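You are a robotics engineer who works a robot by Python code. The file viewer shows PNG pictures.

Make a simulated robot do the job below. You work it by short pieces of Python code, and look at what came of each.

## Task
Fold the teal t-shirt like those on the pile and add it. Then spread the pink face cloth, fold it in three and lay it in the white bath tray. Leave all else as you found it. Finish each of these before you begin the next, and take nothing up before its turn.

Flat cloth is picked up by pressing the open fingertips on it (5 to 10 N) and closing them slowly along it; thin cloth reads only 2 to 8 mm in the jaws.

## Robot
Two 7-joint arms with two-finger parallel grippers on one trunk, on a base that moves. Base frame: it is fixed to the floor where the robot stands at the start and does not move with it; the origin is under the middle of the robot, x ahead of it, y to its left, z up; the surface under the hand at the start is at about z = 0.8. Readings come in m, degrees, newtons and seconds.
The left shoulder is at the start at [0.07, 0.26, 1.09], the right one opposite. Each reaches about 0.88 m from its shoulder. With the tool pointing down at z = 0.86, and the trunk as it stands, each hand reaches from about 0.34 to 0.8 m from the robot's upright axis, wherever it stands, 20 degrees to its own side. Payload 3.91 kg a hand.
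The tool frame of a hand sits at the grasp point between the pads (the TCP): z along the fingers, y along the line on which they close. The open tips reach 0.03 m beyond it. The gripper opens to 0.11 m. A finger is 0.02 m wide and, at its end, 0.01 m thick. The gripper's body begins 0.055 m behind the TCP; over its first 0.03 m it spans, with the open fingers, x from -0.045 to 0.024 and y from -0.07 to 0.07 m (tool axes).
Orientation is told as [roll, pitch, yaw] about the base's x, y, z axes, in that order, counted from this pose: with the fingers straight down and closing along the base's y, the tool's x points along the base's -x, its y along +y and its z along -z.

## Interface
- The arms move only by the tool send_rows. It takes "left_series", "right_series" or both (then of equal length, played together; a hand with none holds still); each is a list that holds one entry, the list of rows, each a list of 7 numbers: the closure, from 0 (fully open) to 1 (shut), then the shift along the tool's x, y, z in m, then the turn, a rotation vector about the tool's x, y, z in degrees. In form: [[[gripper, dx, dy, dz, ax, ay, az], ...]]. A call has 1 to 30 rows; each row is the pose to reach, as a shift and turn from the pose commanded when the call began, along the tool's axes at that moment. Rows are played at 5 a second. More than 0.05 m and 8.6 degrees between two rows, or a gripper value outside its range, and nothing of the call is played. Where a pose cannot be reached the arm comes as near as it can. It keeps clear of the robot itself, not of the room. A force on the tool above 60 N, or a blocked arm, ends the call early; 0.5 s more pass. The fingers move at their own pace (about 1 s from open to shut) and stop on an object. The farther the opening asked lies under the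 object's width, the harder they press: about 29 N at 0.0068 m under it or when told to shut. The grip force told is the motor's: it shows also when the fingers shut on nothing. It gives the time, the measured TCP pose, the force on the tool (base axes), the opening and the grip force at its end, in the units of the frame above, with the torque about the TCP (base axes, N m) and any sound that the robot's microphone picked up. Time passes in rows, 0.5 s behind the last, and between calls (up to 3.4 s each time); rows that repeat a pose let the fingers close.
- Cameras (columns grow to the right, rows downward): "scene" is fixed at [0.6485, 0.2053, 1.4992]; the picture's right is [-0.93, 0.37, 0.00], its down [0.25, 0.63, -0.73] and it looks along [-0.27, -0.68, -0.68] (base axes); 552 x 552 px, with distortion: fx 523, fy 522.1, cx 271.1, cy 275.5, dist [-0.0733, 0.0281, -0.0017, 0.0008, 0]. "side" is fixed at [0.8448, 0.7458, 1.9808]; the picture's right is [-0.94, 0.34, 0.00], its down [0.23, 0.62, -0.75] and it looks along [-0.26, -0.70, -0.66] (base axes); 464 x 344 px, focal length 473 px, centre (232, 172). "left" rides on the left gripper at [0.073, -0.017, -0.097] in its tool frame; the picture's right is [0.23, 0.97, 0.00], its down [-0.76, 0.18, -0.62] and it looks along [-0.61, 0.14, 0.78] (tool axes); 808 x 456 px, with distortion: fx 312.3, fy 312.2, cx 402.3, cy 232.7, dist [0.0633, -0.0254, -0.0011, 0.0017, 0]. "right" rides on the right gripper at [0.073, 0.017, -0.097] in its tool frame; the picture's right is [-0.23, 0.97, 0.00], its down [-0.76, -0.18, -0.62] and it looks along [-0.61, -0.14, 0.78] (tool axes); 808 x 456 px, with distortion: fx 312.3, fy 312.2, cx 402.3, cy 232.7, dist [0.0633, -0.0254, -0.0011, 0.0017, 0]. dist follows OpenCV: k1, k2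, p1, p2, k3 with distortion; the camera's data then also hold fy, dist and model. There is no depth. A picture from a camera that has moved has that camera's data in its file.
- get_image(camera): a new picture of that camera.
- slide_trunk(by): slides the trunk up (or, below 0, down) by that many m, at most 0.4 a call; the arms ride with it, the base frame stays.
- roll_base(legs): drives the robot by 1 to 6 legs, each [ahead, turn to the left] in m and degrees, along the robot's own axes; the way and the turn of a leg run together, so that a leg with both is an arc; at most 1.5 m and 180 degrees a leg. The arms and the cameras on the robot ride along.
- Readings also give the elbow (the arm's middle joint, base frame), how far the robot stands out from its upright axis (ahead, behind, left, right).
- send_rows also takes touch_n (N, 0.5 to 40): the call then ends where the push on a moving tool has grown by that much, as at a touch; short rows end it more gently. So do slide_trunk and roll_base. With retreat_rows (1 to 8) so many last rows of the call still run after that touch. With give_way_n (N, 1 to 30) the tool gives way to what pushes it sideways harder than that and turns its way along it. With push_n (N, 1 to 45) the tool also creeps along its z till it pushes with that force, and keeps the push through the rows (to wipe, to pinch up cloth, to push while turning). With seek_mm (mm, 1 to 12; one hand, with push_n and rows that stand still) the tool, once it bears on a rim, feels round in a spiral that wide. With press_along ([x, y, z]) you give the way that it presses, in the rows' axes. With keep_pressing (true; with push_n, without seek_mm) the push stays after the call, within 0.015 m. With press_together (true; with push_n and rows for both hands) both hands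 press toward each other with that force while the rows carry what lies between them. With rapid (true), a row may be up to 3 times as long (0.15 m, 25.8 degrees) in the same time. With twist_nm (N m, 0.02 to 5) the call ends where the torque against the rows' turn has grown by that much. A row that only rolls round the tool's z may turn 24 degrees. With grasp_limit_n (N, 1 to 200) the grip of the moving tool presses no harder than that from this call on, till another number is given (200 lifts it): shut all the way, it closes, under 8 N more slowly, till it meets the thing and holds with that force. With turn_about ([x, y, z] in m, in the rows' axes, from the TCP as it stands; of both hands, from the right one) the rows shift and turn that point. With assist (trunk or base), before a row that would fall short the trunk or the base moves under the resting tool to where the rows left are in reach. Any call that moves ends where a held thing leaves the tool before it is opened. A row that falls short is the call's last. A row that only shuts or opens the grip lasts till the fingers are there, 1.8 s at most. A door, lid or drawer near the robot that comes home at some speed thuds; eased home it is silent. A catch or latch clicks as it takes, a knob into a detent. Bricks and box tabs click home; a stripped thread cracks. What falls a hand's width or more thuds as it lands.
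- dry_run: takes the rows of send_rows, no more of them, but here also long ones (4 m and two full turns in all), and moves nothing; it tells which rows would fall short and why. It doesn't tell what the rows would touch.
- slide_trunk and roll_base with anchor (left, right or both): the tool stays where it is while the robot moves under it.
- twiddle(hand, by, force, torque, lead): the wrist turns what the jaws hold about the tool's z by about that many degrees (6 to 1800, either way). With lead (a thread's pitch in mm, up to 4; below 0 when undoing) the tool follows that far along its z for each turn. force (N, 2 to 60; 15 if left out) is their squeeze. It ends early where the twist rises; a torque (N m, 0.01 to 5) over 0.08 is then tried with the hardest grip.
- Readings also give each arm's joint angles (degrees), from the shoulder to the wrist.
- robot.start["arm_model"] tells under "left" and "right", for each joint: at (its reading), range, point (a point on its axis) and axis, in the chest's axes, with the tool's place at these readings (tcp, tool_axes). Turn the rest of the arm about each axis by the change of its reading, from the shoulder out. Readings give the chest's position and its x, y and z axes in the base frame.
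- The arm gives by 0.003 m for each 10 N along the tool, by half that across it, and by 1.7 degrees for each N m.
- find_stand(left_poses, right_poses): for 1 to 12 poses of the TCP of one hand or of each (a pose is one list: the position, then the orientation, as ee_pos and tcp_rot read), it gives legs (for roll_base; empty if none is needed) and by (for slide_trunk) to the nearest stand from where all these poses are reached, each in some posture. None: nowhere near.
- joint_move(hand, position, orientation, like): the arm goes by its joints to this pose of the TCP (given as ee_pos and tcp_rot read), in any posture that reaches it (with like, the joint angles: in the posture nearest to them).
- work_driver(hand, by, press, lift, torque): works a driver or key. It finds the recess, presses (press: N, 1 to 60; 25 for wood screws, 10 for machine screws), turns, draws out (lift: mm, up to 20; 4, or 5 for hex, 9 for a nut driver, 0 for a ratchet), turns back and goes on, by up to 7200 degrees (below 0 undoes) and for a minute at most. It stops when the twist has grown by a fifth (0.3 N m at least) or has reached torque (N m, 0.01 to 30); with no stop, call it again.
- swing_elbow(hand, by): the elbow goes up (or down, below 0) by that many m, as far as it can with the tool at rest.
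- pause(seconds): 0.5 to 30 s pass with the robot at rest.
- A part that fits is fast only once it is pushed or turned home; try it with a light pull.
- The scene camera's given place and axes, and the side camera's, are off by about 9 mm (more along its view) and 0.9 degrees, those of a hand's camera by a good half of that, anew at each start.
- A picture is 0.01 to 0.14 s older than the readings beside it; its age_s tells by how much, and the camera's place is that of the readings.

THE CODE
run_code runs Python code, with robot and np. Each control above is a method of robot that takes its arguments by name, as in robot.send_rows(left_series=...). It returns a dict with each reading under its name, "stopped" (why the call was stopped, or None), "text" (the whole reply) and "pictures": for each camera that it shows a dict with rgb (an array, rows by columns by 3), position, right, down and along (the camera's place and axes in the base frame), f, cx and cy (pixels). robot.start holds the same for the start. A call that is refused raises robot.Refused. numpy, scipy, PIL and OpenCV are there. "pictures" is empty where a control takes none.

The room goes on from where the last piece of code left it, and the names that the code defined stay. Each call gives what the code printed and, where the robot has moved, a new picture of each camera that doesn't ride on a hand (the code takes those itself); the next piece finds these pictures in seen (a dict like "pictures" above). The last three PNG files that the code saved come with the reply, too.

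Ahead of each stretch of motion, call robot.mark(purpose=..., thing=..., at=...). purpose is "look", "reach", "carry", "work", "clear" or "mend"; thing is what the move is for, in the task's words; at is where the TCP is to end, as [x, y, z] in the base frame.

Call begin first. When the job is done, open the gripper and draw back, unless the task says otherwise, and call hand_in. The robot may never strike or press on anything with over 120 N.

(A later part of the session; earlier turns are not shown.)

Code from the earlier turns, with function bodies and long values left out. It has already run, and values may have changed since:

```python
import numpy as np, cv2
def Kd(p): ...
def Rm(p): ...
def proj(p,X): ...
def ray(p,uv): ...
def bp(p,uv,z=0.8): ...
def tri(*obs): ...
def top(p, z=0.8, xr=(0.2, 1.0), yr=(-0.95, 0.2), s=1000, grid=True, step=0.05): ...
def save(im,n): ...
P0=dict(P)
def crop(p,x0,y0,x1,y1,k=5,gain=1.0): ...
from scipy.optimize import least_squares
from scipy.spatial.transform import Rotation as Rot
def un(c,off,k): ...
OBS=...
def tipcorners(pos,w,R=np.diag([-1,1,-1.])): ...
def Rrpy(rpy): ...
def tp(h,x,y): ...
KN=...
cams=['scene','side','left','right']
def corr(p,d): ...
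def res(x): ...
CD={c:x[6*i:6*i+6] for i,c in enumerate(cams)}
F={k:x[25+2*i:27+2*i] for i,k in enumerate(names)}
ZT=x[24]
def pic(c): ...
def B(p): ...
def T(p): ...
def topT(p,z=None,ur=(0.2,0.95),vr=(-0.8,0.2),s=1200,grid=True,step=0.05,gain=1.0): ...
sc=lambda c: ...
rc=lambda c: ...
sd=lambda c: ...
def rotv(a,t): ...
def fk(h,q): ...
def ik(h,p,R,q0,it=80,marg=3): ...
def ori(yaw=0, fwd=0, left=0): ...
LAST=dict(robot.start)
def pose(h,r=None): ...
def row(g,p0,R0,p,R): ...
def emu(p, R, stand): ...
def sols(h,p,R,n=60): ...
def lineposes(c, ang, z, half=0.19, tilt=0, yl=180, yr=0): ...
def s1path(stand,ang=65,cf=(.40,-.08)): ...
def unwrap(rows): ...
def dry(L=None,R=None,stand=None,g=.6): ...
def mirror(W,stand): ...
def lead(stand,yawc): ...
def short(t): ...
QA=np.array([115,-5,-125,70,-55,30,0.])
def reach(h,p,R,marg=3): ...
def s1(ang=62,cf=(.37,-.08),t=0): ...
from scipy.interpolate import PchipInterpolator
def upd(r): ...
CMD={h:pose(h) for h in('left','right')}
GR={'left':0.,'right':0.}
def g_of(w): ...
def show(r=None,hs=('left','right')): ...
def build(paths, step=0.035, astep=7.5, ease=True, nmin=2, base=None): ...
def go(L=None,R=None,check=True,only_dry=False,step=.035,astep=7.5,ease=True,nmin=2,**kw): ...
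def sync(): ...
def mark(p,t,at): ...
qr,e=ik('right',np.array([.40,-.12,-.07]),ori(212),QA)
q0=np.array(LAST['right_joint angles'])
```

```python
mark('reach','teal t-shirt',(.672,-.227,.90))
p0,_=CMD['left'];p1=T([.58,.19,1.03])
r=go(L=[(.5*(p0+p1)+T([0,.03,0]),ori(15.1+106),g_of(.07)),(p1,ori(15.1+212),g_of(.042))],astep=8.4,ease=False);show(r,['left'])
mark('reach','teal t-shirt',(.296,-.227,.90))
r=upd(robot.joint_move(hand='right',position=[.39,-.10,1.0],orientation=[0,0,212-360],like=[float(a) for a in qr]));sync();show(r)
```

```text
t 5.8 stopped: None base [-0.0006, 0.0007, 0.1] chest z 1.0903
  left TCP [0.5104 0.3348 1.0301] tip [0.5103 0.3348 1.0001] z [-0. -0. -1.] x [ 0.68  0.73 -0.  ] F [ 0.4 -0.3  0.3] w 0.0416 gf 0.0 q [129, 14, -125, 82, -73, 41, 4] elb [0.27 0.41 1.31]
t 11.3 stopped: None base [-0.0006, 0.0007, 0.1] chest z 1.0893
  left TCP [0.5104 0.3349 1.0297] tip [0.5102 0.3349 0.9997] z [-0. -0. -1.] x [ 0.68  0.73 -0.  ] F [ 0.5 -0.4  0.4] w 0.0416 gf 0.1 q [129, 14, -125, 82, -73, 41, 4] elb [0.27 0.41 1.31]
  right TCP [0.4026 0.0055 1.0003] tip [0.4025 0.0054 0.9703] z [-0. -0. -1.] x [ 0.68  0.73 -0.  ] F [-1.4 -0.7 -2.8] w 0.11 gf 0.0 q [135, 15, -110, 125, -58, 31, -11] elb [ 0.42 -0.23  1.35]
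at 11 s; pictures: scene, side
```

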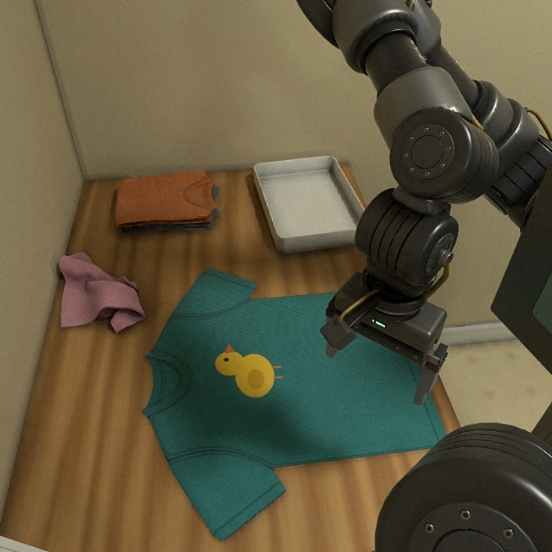

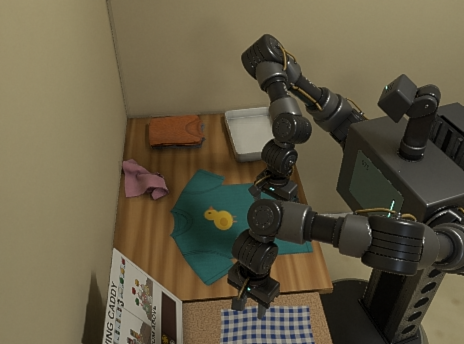

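```python
P1={c:pic(c) for c in cams}
save(np.vstack([P1['left']['rgb'],P1['right']['rgb']]),'a.png')
mark('reach','teal t-shirt',(.296,-.227,.90))
r=upd(robot.roll_base(legs=[[0,-47]]));sync();show(r);print(r['text'][-400:])
P2={c:pic(c) for c in cams}
save(np.vstack([P2['left']['rgb'],P2['right']['rgb']]),'b.png')
```

```text
t 14.1 stopped: None base [-0.0028, -0.0004, -45.6] chest z 1.0893
  left TCP [ 0.5967 -0.1284  1.0297] tip [ 0.5965 -0.1283  0.9997] z [-0.  0. -1.] x [ 1.    0.03 -0.  ] F [-0.1 -0.7  0.3] w 0.0416 gf 0.1 q [129, 14, -125, 82, -73, 41, 4] elb [0.49 0.1  1.31]
  right TCP [ 0.2865 -0.2833  0.9996] tip [ 0.2864 -0.2832  0.9696] z [-0.  0. -1.] x [ 1.    0.03 -0.  ] F [-1.5  0.6 -3.1] w 0.11 gf 0.0 q [135, 15, -110, 125, -58, 31, -11] elb [ 0.13 -0.46  1.34]
th: 0.11
right_gripper_force: 0.0
right_joint angles: [135.0, 15.1, -110.2, 125.3, -58.0, 31.2, -10.8]
right_elbow: [0.004, -0.475, 1.345]
trunk travel left (down, up): [-0.599, 0.341]
robot x, y, heading: [-0.0028, -0.0004, -45.6]
stands out: [0.66, 0.28, 0.41, 0.41]
chest position: [-0.0, -0.0003, 1.0893]
chest axes: [[0.7023, -0.7119, -0.0002], [0.7119, 0.7023, 0.0003], [-0.0001, -0.0003, 1.0]]
at 14 s; pictures: scene, side, a.png, b.png
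```

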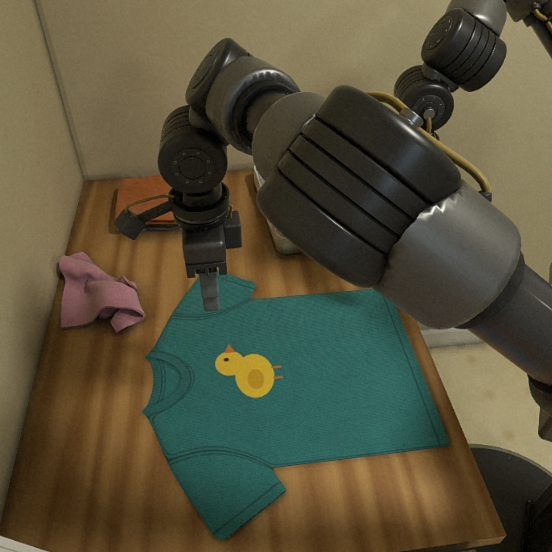

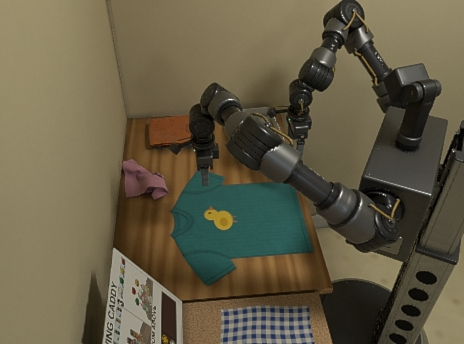

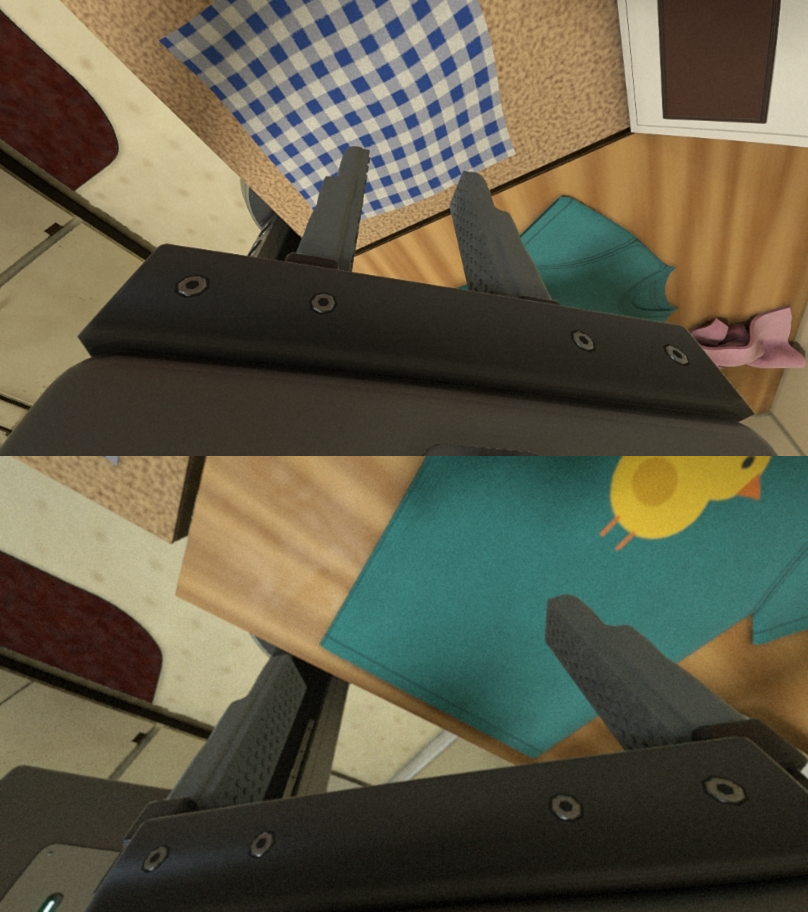

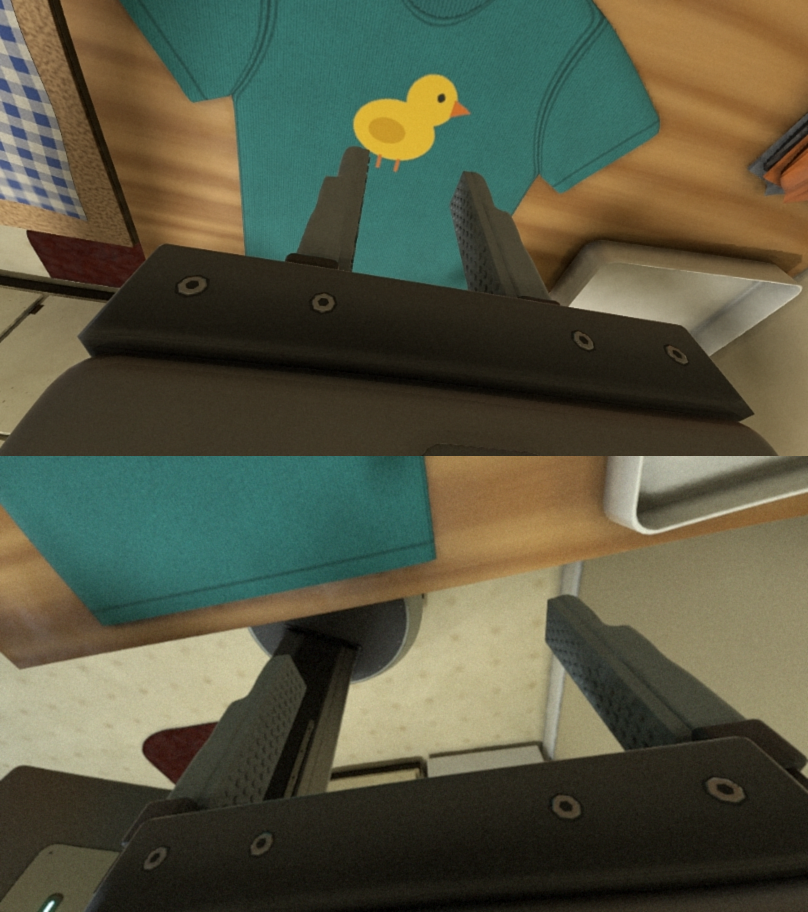

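```python
save(np.hstack([topT(P2[c],ur=(.2,.8),vr=(-.45,.15),s=1000) for c in('left','right')]),'a.png')
save(np.hstack([topT(p,z=0,ur=(-1.6,.6),vr=(-1.0,1.0),s=330,step=.2,gain=1.3) for p in(P2['right'],P1['right'])]),'b.png')
print(T(bp(P2['left'],[(441,98),(471,113),(233,95),(541,175),(661,127),(557,193),(193,102)],ZT)).round(4))
print(T(bp(P2['right'],[(437,559-456),(105,625-456),(20,668-456)],ZT)).round(4))
```

```text
[[ 0.5822 -0.1655  0.8037]
 [ 0.5764 -0.1995  0.8037]
 [ 0.5314  0.0298  0.8037]
 [ 0.5316 -0.3039  0.8037]
 [ 0.6099 -0.3902  0.8037]
 [ 0.5149 -0.3347  0.8037]
 [ 0.5139  0.0676  0.8037]]
[[ 0.2715 -0.3062  0.8037]
 [ 0.2705  0.0216  0.8037]
 [ 0.2435  0.1506  0.8037]]
at 14 s; pictures: a.png, b.png
```

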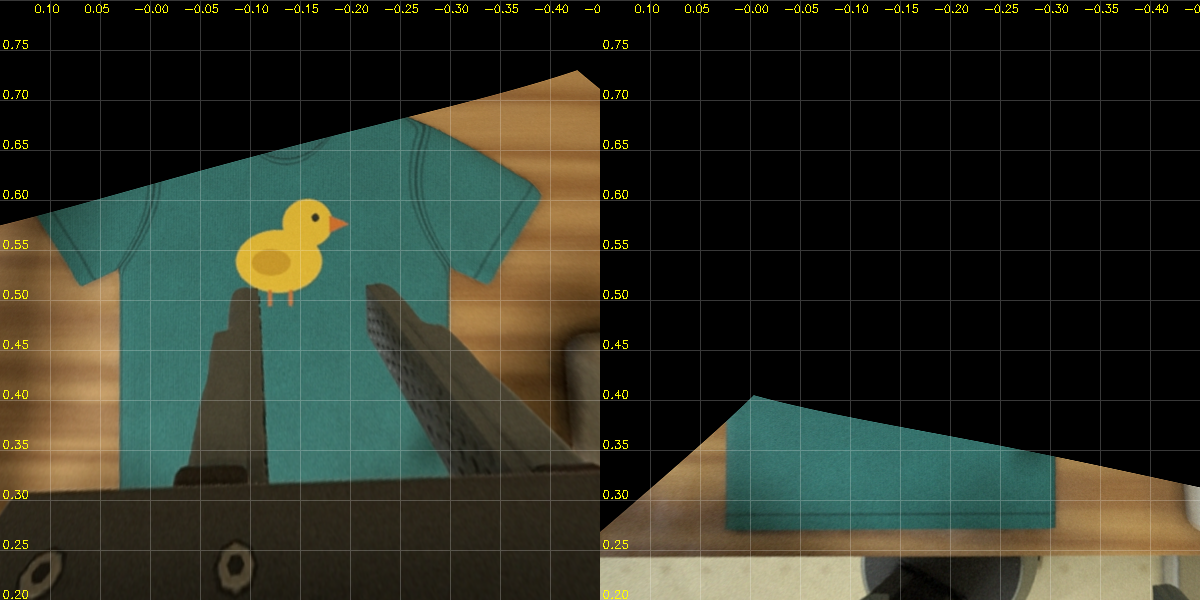

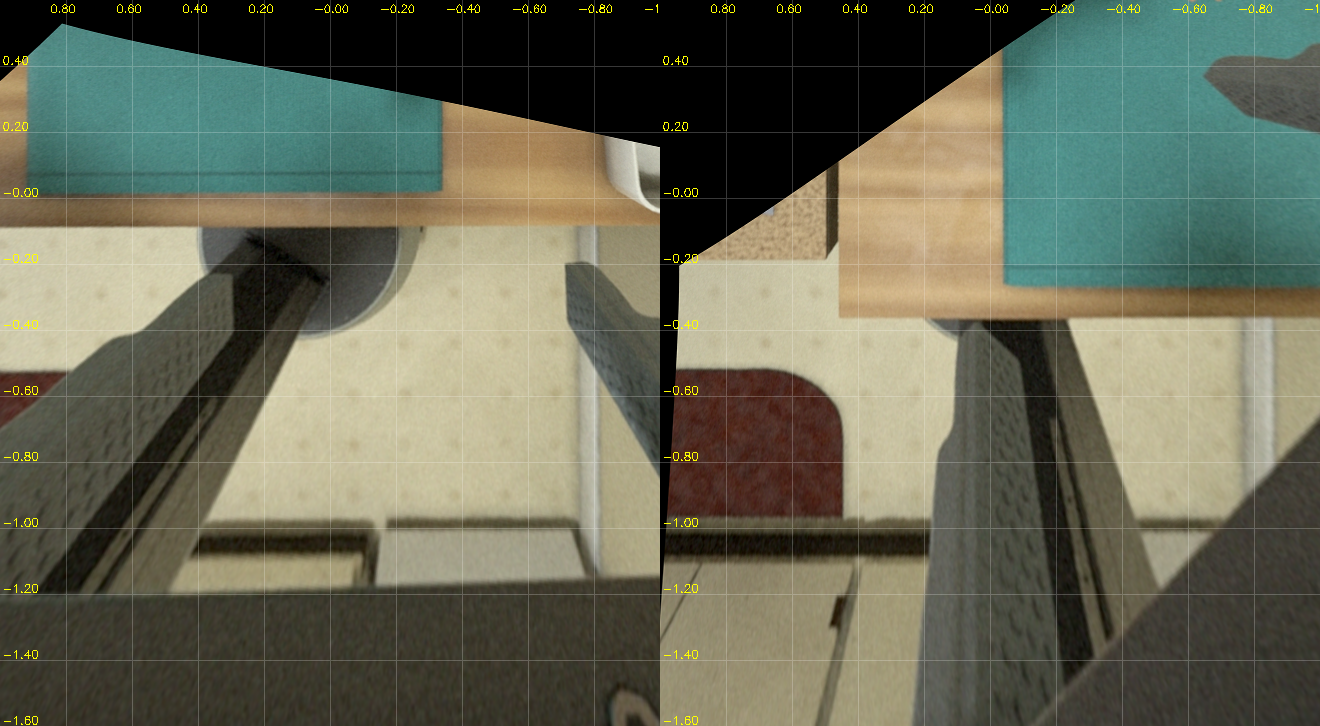

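```python
def uncorr(q,d):
    R=Rot.from_rotvec(d[3:]).as_matrix().T@Rm(q);p=dict(q)
    p['right'],p['down'],p['along']=R;p['position']=np.array(q['position'])-R.T@d[:3];return p
OBS['side']['fl']=un((999,862),(0,0),3);OBS['scene']['fl']=un((1011,1070),(0,0),2)
VIEWS=[(c,P0[c],OBS[c]) for c in cams]
VIEWS+=[('left',uncorr(P2['left'],CD['left']),dict(eye=(441,98),beak=(471,113),lap=(233,95),rst=(661,127),rsl=(557,193),lsl=(193,102))),
 ('right',uncorr(P2['right'],CD['right']),dict(rh=(437,103),lh=(105,169),fl=(20,212))),
 ('right',uncorr(P1['right'],CD['right']),dict(lh=(321,188),rh=(540,301),fl=(176,139),beak=(758,43),f1=(616,93),f2=(601,79),rsl=(753,187),rap=(752,159))),
 ('left',uncorr(P1['left'],CD['left']),dict(lst=(567,195),lc=(676,267)))]
names=sorted({k for v in VIEWS for k in v[2]})
def res(x):
    r=[]; z=x[24]; pts=x[25:].reshape(-1,2)
    for i,c in enumerate(cams):
        d=x[6*i:6*i+6]; q=corr(P0[c],d); s=1 if i<2 else .6
        r+=list(d[:3]/(np.array([.005,.005,.009])*s))+list(d[3:]/np.radians(.55*s))
        for X,uv in KN[c]: r+=list((proj(q,X)-uv)/(1.0 if i<2 else 2))
    for c,p,o in VIEWS:
        i=cams.index(c);q=corr(p,x[6*i:6*i+6])
        for k,uv in o.items(): r+=list((proj(q,np.r_[pts[names.index(k)],z])-np.array(uv))/.9)
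    return np.array(r)
F['fl']=np.array([.28,.093])
S=least_squares(res,np.r_[np.concatenate([CD[c] for c in cams]),ZT,np.concatenate([F[k] for k in names])],x_scale=.01,loss='soft_l1');x=S.x
print('rms',np.sqrt(np.mean(S.fun**2)),'z',x[24])
CD={c:x[6*i:6*i+6] for i,c in enumerate(cams)};ZT=x[24]
for c in cams: print(c,np.round(CD[c][:3]*1000,1),np.round(np.degrees(CD[c][3:]),2))
F={k:x[25+2*i:27+2*i] for i,k in enumerate(names)}
print({k:T(np.r_[F[k],0])[:2].round(4).tolist() for k in F})
C0={c:corr(P0[c],CD[c]) for c in cams}
```

```text
rms 0.8729504763586184 z 0.8014529998429788
scene [-1.3  2.1 -1.7] [ 0.5  -0.24 -0.19]
side [ 1.1 -0.3  0.1] [ 0.29 -0.48 -0.01]
left [-5.4  4.5  0.3] [ 0.2  -0.55  0.02]
right [-3.9 -3.9  7.4] [-0.15  0.26  0.02]
{'beak': [0.579, -0.2023], 'eye': [0.5849, -0.1688], 'f1': [0.4974, -0.1442], 'f2': [0.4975, -0.1235], 'fl': [0.2443, 0.1606], 'lap': [0.5321, 0.0301], 'lc': [0.7195, -0.0816], 'lh': [0.2722, 0.0272], 'lsl': [0.5165, 0.066], 'lst': [0.6088, 0.123], 'rap': [0.5323, -0.3056], 'rc': [0.7192, -0.1895], 'rh': [0.2729, -0.3057], 'rsl': [0.5183, -0.3412], 'rst': [0.6112, -0.398]}
at 14 s; pictures: none, as the robot has not moved
```

```python
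VR=-.230;HALF=.189;UC=.484
def s1(ang=62,cf=(.37,-.08),t=28):
    n=np.array([np.sin(np.radians(ang)),-np.cos(np.radians(ang))]);cf=np.array(cf);k=dict(yr=180,half=HALF)
    W=[lineposes((UC,VR),0,.87,**k),lineposes((UC,VR),0,.828,**k),lineposes((.48,-.2),14,1.0,**k),lineposes((.53,-.2),40,1.15,tilt=t/2,**k),lineposes(cf+n*.35,ang,1.2,tilt=t,**k),lineposes(cf+n*.18,ang,1.02,tilt=t/2,**k),lineposes(cf,ang,.84,**k)]
    return [w[0] for w in W],[w[1] for w in W]
for dz in (0,.04,.08):
    L,R=s1();print(dz,short(dry(L,R,(-.0026,-.001,-30.5,dz))['text']))
```

```text
0 right hand would fall short: row 5 (row 5: joint 3 at its end ; short by 0.016 m and 1.0 degrees; another posture of the arm reaches the last pose; )
0.04 every row is in reach
0.08 every row is in reach
at 14 s; pictures: scene, side
```

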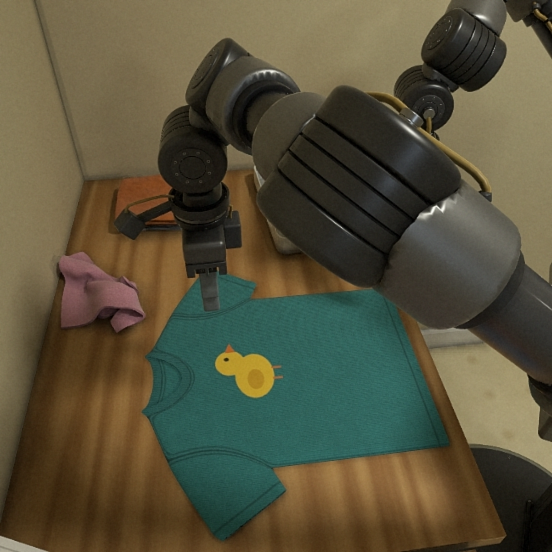

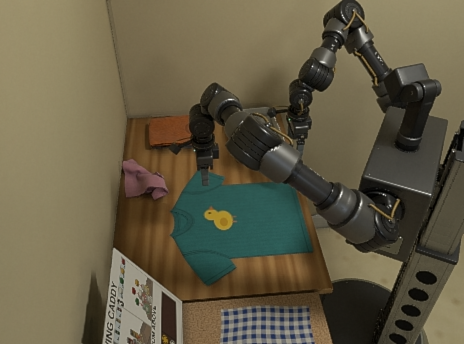

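```python
mark('reach','teal t-shirt',(UC+HALF,VR,.832))
a,b=lineposes((UC,VR),0,.842,HALF,yr=180);a2,b2=lineposes((UC,VR),0,.89,HALF,yr=180)
gw=g_of(.042)
r=go(L=[(a2[0]+[-.005,.008,0],a[1],gw),(a[0],a[1],gw)],R=[(b2[0],b[1],gw),(b[0],b[1],gw)]);show(r)
P3={c:pic(c) for c in ('left','right')}
save(np.vstack([P3['left']['rgb'],P3['right']['rgb']]),'a.png')
```

```text
t 16.5 stopped: None base [-0.0028, -0.0004, -45.6] chest z 1.0891
  left TCP [ 0.6738 -0.2292  0.8419] tip [ 0.6737 -0.2292  0.8119] z [-0. -0. -1.] x [ 1.  0. -0.] F [ 0.1 -0.8  0.3] w 0.0416 gf 0.1 q [101, -7, -143, 36, -61, 50, -9] elb [ 0.48 -0.05  1.13]
  right TCP [ 0.2954 -0.2296  0.8418] tip [ 0.2953 -0.2296  0.8118] z [-0. -0. -1.] x [ 1.    0.01 -0.  ] F [-2.   0.5 -3.1] w 0.0416 gf 0.0 q [116, 1, -117, 126, -54, 7, 0] elb [ 0.24 -0.42  1.24]
at 16 s; pictures: scene, side, a.png
```

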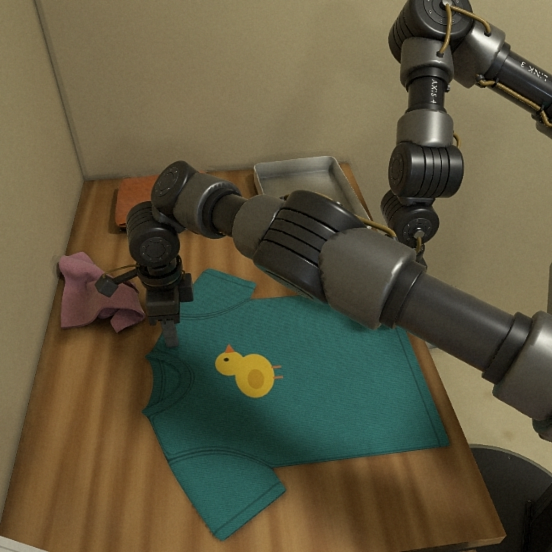

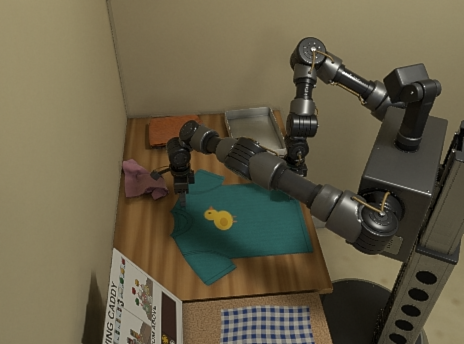

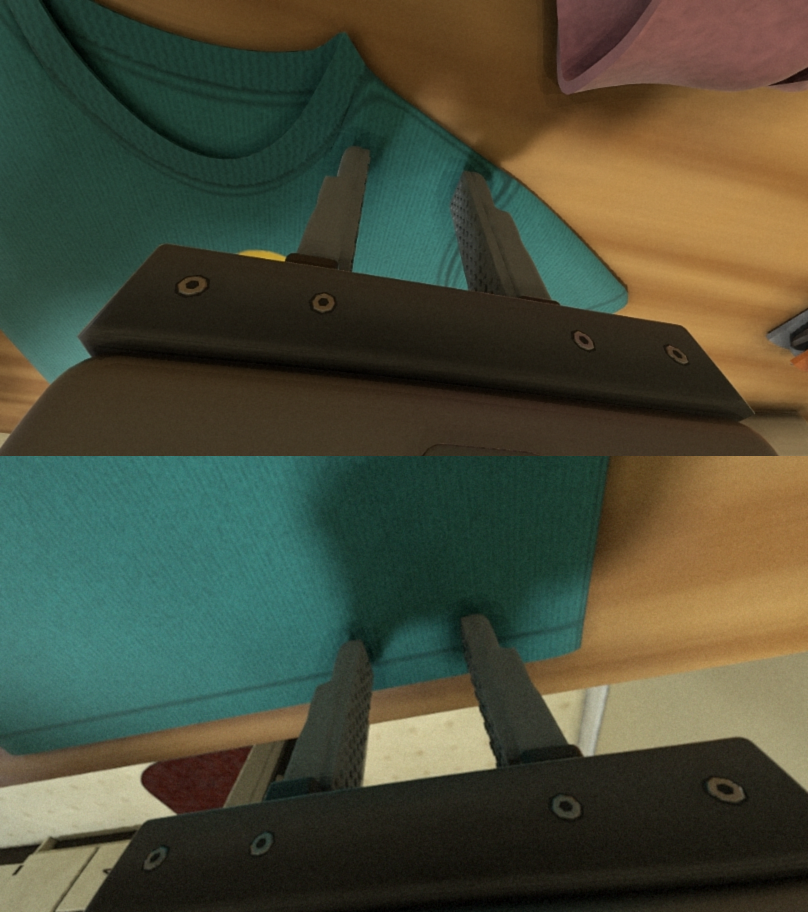

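```python
def pinch(hs,push=7,wait=6,n=12,tail=2):
    kw={h+'_series':[[[float(g),0,0,0,0,0,0] for g in [GR[h]]*wait+list(np.linspace(GR[h],1,n+1)[1:])+[1]*tail]] for h in hs}
    r=upd(robot.send_rows(push_n=push,**kw))
    for h in hs: GR[h]=1.;CMD[h]=pose(h)
    return r
def hands(n='a.png',cs=('left','right'),gain=1.3):
    Q={c:pic(c) for c in cs}
    save(np.vstack([np.clip(255*(Q[c]['rgb']/255.)**(1/gain),0,255).astype(np.uint8) for c in cs]),n);return Q
mark('reach','teal t-shirt',(UC+HALF,VR,.832))
r=pinch(['left','right']);show(r);print(r['text'][:300])
Q=hands()
```

```text
t 21.2 stopped: None base [-0.0028, -0.0004, -45.6] chest z 1.0892
  left TCP [ 0.6725 -0.2293  0.8329] tip [ 0.6726 -0.2295  0.8029] z [ 0.   -0.01 -1.  ] x [1. 0. 0.] F [ 0.1 -0.2  6.7] w 0.0032 gf 24.2 q [100, -7, -142, 36, -60, 48, -8] elb [ 0.48 -0.05  1.13]
  right TCP [ 0.2947 -0.2291  0.8322] tip [ 0.2948 -0.2292  0.8022] z [ 0. -0. -1.] x [1. 0. 0.] F [-1.3 -1.1  7.5] w 0.0032 gf 29.1 q [114, 1, -118, 125, -54, 5, 0] elb [ 0.24 -0.42  1.23]
t: 21.2
left_ee_pos: [0.5895, -0.3966, 0.8329]
left_tcp_rot: [0.3, 0.2, 165.0]
left_wrist_force: [0.0, -0.2, 6.7]
left_mean force: [0.02, -0.36, 5.8]
left_ft_torque: [0.12, 0.01, -0.03]
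left_grip_width: 0.0032
left_gripper_force: 24.2
left_joint angles: [99.6, -6.8, -142.5, 35.5, -60.4, 47.9, -8.5]
at 21 s; pictures: scene, side, a.png
```

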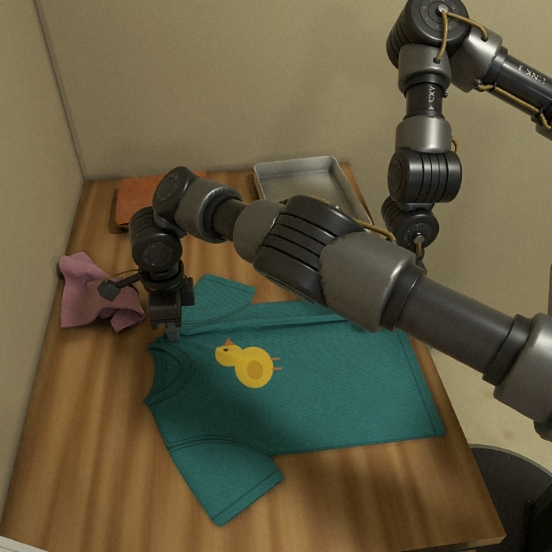

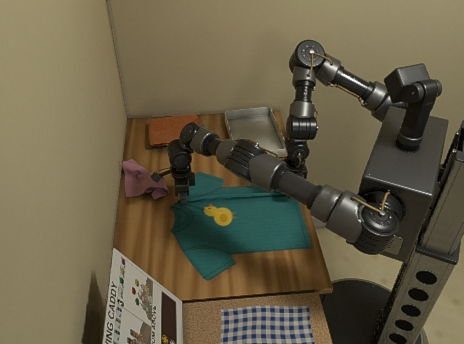

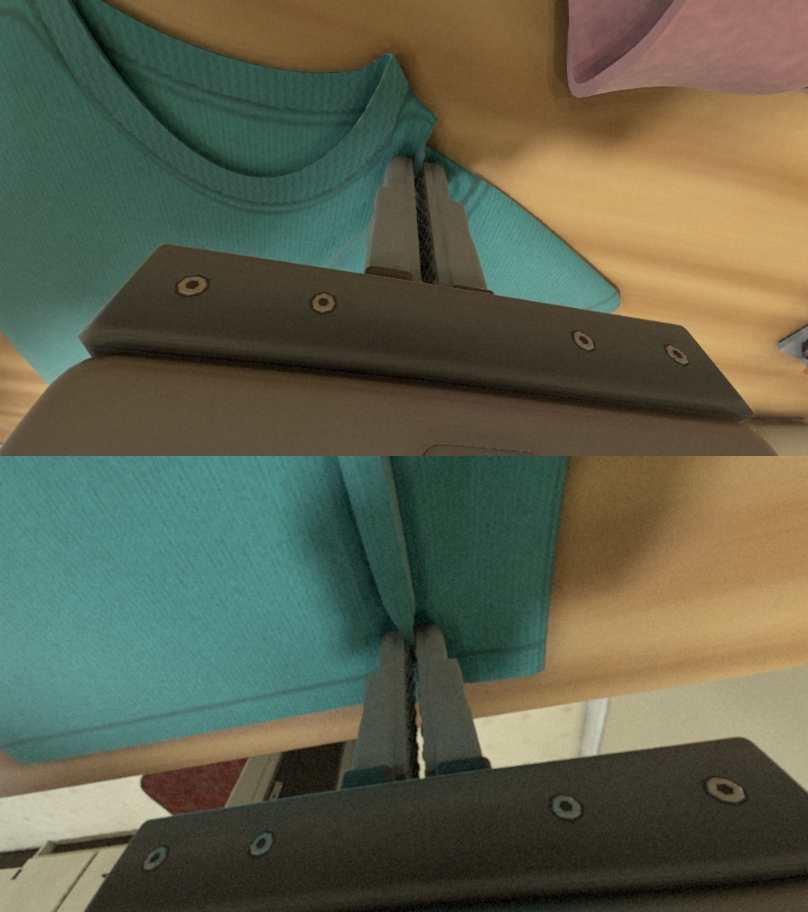

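```python
mark('work','teal t-shirt',(UC+HALF,VR,.913))
r=upd(robot.slide_trunk(by=.08));sync();show(r)
Q=hands()
save(crop(pic('scene'),100,230,480,552,3,1.2),'b.png')
```

```text
t 22.8 stopped: None base [-0.0028, -0.0004, -45.6] chest z 1.1696
  left TCP [ 0.674  -0.2303  0.9081] tip [ 0.674  -0.2304  0.8781] z [-0. -0. -1.] x [ 1. -0.  0.] F [ 0.2 -0.7  0. ] w 0.0032 gf 24.6 q [99, -7, -143, 35, -60, 48, -8] elb [ 0.48 -0.05  1.2 ]
  right TCP [ 0.296  -0.2298  0.9079] tip [ 0.296  -0.2298  0.8779] z [ 0.  0. -1.] x [1. 0. 0.] F [-1.2  0.3 -3. ] w 0.0032 gf 28.8 q [114, 1, -118, 125, -55, 5, -1] elb [ 0.25 -0.42  1.31]
at 24 s; pictures: scene, side, a.png, b.png
```

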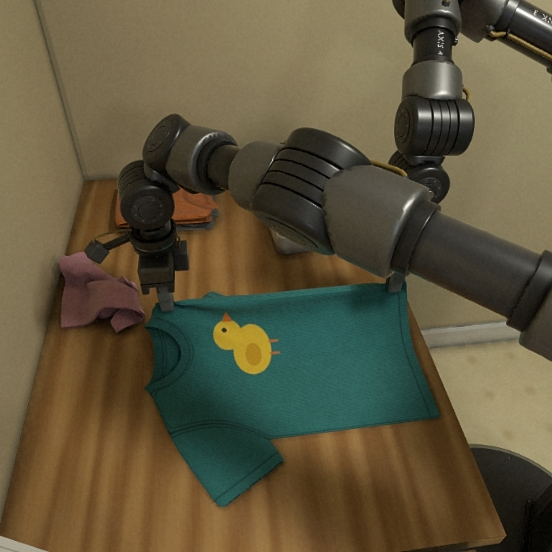

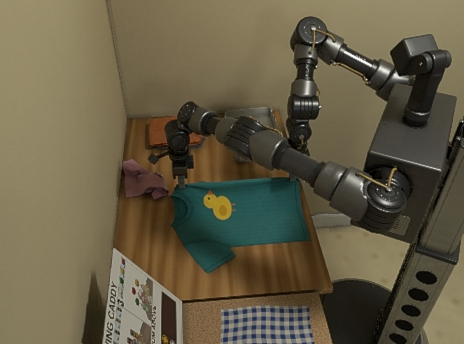

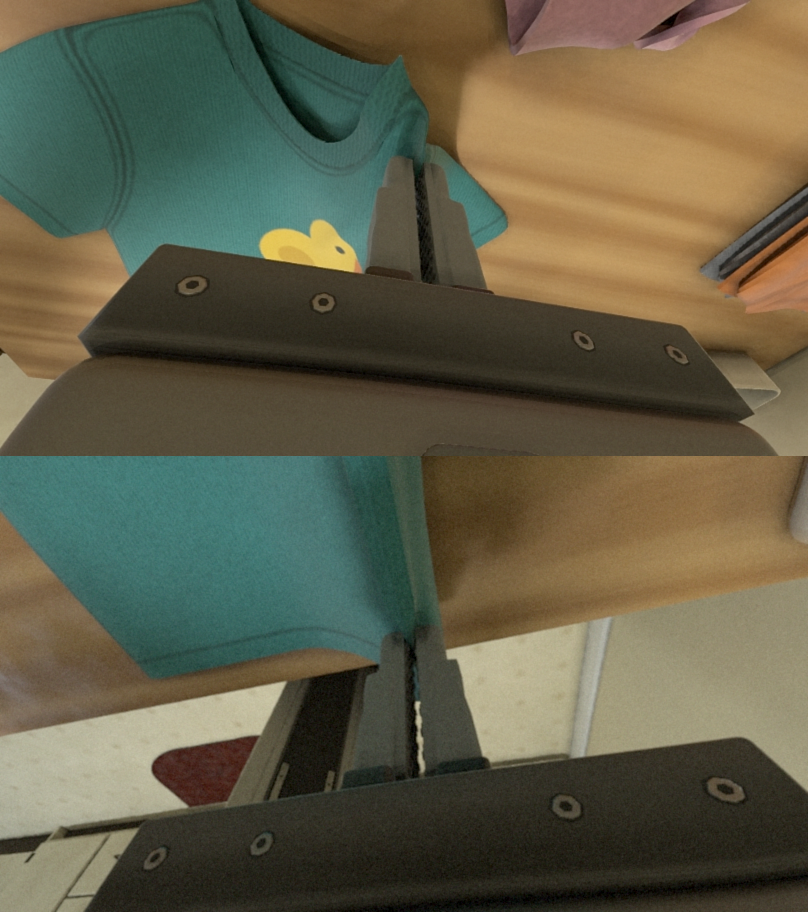

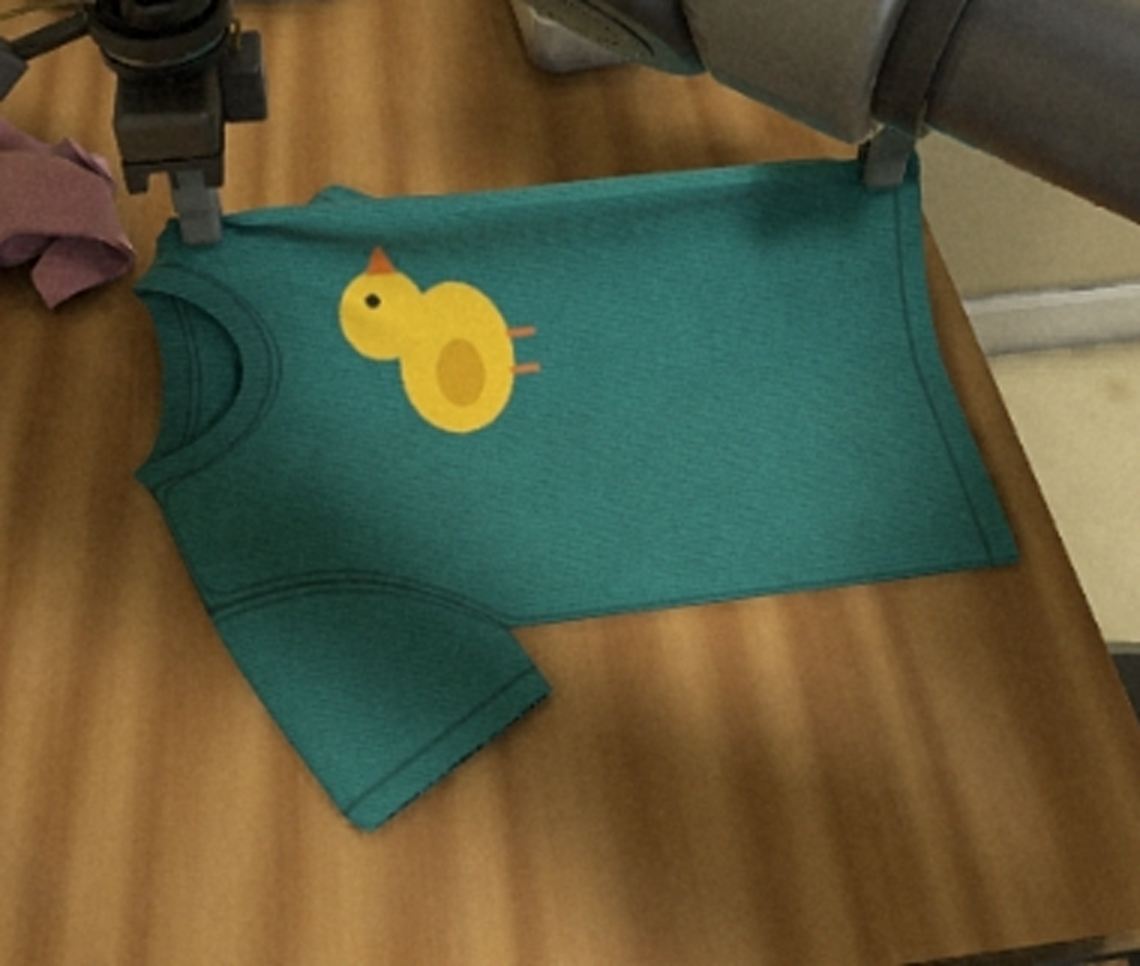

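```python
ZT0=.800
def LP(c,ang,s,h,tl=0,tr=None,half=HALF,sl=0,sr=0):
    # fingertip line: centre c, direction ang, shifted s along the normal, tips h above the table
    d=np.array([np.cos(np.radians(ang)),np.sin(np.radians(ang)),0]);n=np.array([d[1],-d[0],0]);o=[]
    for sg,t,ds in((1,tl,sl),(-1,tl if tr is None else tr,sr)):
        R=Rot.from_rotvec(-d*np.radians(t)).as_matrix()@ori(180+ang)
        o.append((np.array([c[0],c[1],ZT0+h])+(s+ds)*n+sg*half*d-.03*R[:,2],R))
    return o
def two(W): return dict(L=[w[0] for w in W],R=[w[1] for w in W])
def liftpath(c,al,H=HALF+.001):
    return [LP((.48,-.222),8,0,.15,half=H),LP((.485,-.205),25,0,.25,3,half=H),LP((.52,-.195),50,0,.335,12,half=H),LP((.57,-.19),70,0,.37,18,22,half=H),LP(c,al,.11,.375,18,26,half=H)]
def laypath(c,al):
    return [LP(c,al,.07,.33,14,22),LP(c,al,-.015,.245,5,10),LP(c,al,-.09,.166,-5,0),LP(c,al,0,.085,0,0),LP(c,al,.075,.01,0,0)]
for c,al in [((.485,-.175),84),((.48,-.185),82),((.49,-.17),88)]:
    W=liftpath(c,al)+laypath(c,al);print(c,al,short(dry(**two(W),g=1)['text']))
    # second pick
    d=np.array([np.cos(np.radians(al)),np.sin(np.radians(al))])
    W2=[LP(c,al,.075,.08),LP(np.array(c)+[.01,0],al-45,0,.1,half=.12),LP(c,al-90,0,.08,half=.07),LP(c,al-90,0,.003,half=.07)]
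    print('   pick2',short(dry(**two([LP(c,al-40,0,.1)]+W2),g=.6)['text']))
```

```text
(0.485, -0.175) 84 every row is in reach
   pick2 every row is in reach
(0.48, -0.185) 82 every row is in reach
   pick2 every row is in reach
(0.49, -0.17) 88 every row is in reach
   pick2 every row is in reach
at 27 s; pictures: scene, side
```

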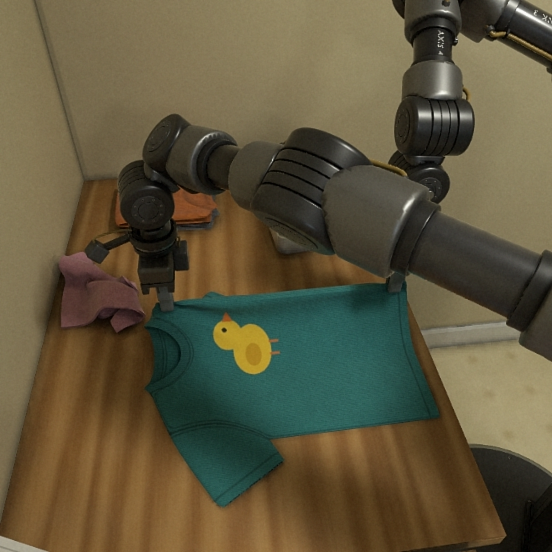

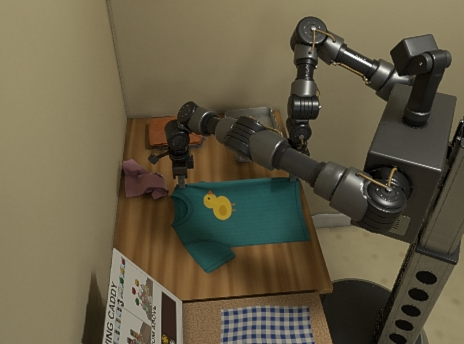

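```python
def dense(K,m=6,first=None):
    # K: rows of (cu,cv,ang,s,h,tl,tr,half); smooth in these parameters so the hands keep their distance
    K=np.array(K,float);w=np.array([1,1,.0035,1,1,.001,.001,1])
    s=np.r_[0,np.cumsum(np.linalg.norm(np.diff(K,axis=0)*w,axis=1))]
    Y=PchipInterpolator(s,K,axis=0)(np.linspace(0,s[-1],m*(len(K)-1)+1)[1:])
    return [LP(y[:2],y[2],y[3],y[4],y[5],y[6],y[7]) for y in Y]
CC=(.485,-.172);AL=86;H1=HALF+.001
K=[(.485,-.230,0,0,.078,0,0,HALF),(.482,-.222,7,0,.16,0,0,H1),(.487,-.205,25,0,.26,3,3,H1),(.525,-.195,52,0,.34,12,13,H1),(.575,-.185,73,0,.372,17,22,H1)]
n86=np.array([np.sin(np.radians(AL)),-np.cos(np.radians(AL))])
K.append((*(np.array(CC)+.11*n86),AL,0,.378,18,26,H1))
W=dense(K,3)
mark('work','teal t-shirt',W[-1][0][0])
r=go(**two(W),step=.025,astep=5);show(r)
Q=hands()
```

```text
t 33.1 stopped: None base [-0.0028, -0.0004, -45.6] chest z 1.1696
  left TCP [0.5979 0.0107 1.2086] tip [0.6071 0.0102 1.18  ] z [ 0.31 -0.02 -0.95] x [0.07 1.   0.  ] F [-0.1 -0.9 -0.2] w 0.0032 gf 24.5 q [151, 30, -129, 106, -76, 30, 89] elb [0.43 0.25 1.46]
  right TCP [ 0.5666 -0.3686  1.2058] tip [ 0.5797 -0.3697  1.1788] z [ 0.44 -0.03 -0.9 ] x [ 0.07  1.   -0.  ] F [-0.3  0.6 -1.6] w 0.0032 gf 29.3 q [134, -2, -130, 64, -47, 39, -128] elb [ 0.19 -0.37  1.42]
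at 34 s; pictures: scene, side, a.png
```

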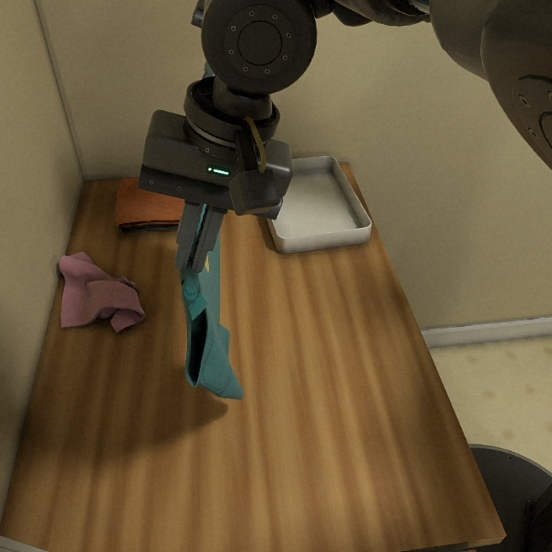

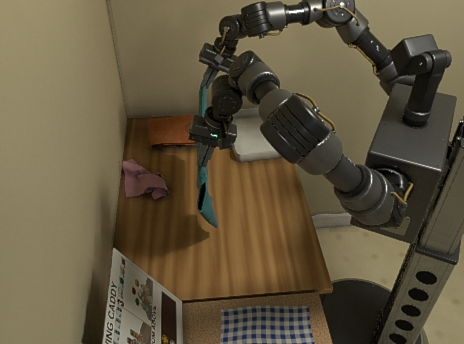

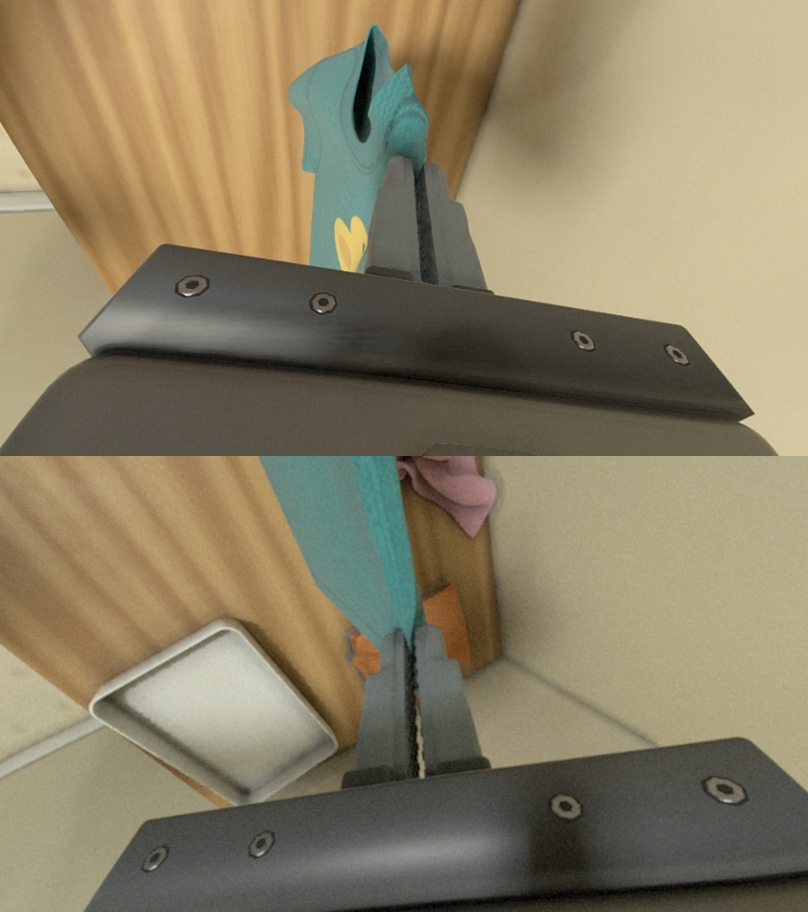

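```python
Q={c:pic(c) for c in cams}
a=crop(Q['scene'],150,230,290,420,5,1.4);b=crop(Q['side'],180,145,250,240,10,1.4)
save(np.hstack([a,b]),'a.png')
for nm,o in [('tip',[('scene',(241,398)),('side',(216,226))]),('tip3',[('scene',(241,398)),('left',(289,92))]),('collar',[('scene',(194,386)),('left',(374,25))])]:
    X,e=tri(*[(Q[c],uv) for c,uv in o]);print(nm,T(X).round(3),np.round(e,4))
# wall corner and tray
X,e=tri((Q['right'],(503,656-456)),(Q['scene'],(85,180)));print('corner',T(X).round(3),e)
print('wall edge',T(tri((Q['right'],(657,743-456)),(Q['scene'],(38,10)))[0]).round(3))
```

```text
tip [ 0.569 -0.045  0.871] [0.0017 0.0017]
tip3 [ 0.567 -0.068  0.836] [0.0005 0.0005]
collar [0.618 0.048 1.042] [0.0009 0.0009]
corner [ 0.899 -0.757  0.798] [0.00029559966960484115, 0.00029559966960468015]
wall edge [ 0.892 -0.739  1.164]
at 34 s; pictures: a.png
```

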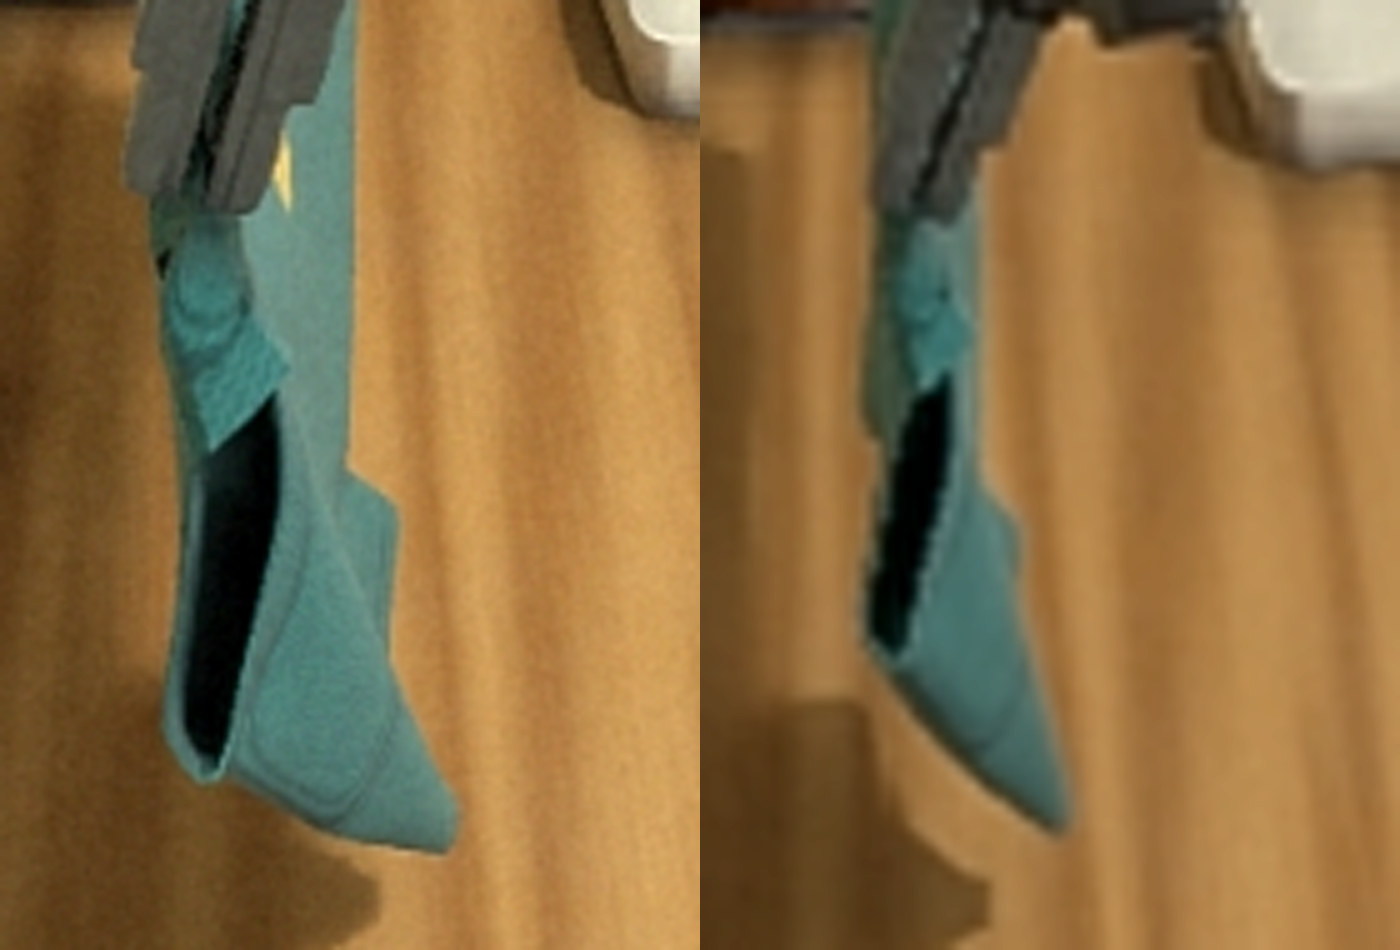

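```python
k0=(*CC,AL)
K=[(*k0,.11,.378,18,26,H1),(*k0,.098,.335,17,24,H1),(*k0,.05,.322,13,20,H1),(*k0,.015,.285,10,15,H1),(*k0,-.03,.238,5,9,H1),(*k0,-.092,.172,-3,0,H1)]
W=dense(K,3)
mark('work','teal t-shirt',W[-1][0][0])
r=go(**two(W),step=.018,astep=5);show(r)
Q=hands();Q['scene']=pic('scene');Q['side']=pic('side')
save(crop(Q['scene'],150,220,420,520,4,1.3),'b.png')
save(np.hstack([topT(Q[c],z=.802,ur=(.25,.75),vr=(-.45,.15),s=1100) for c in('scene','left')]),'c.png')
```

```text
t 39.1 stopped: None base [-0.0028, -0.0004, -45.6] chest z 1.1686
  left TCP [0.4088 0.0233 1.004 ] tip [0.4072 0.0236 0.974 ] z [-0.06  0.01 -1.  ] x [0.07 1.   0.01] F [ 0.2 -0.7 -0.3] w 0.0032 gf 24.4 q [145, 21, -146, 144, -33, 15, 128] elb [0.45 0.18 1.45]
  right TCP [ 0.3783 -0.3555  1.0027] tip [ 0.3782 -0.3555  0.9727] z [-0.  0. -1.] x [ 0.07  1.   -0.  ] F [-0.8  0.6 -1.7] w 0.0032 gf 29.1 q [126, 10, -128, 105, -52, 27, -114] elb [ 0.18 -0.46  1.38]
at 40 s; pictures: scene, side, a.png, b.png, c.png
```

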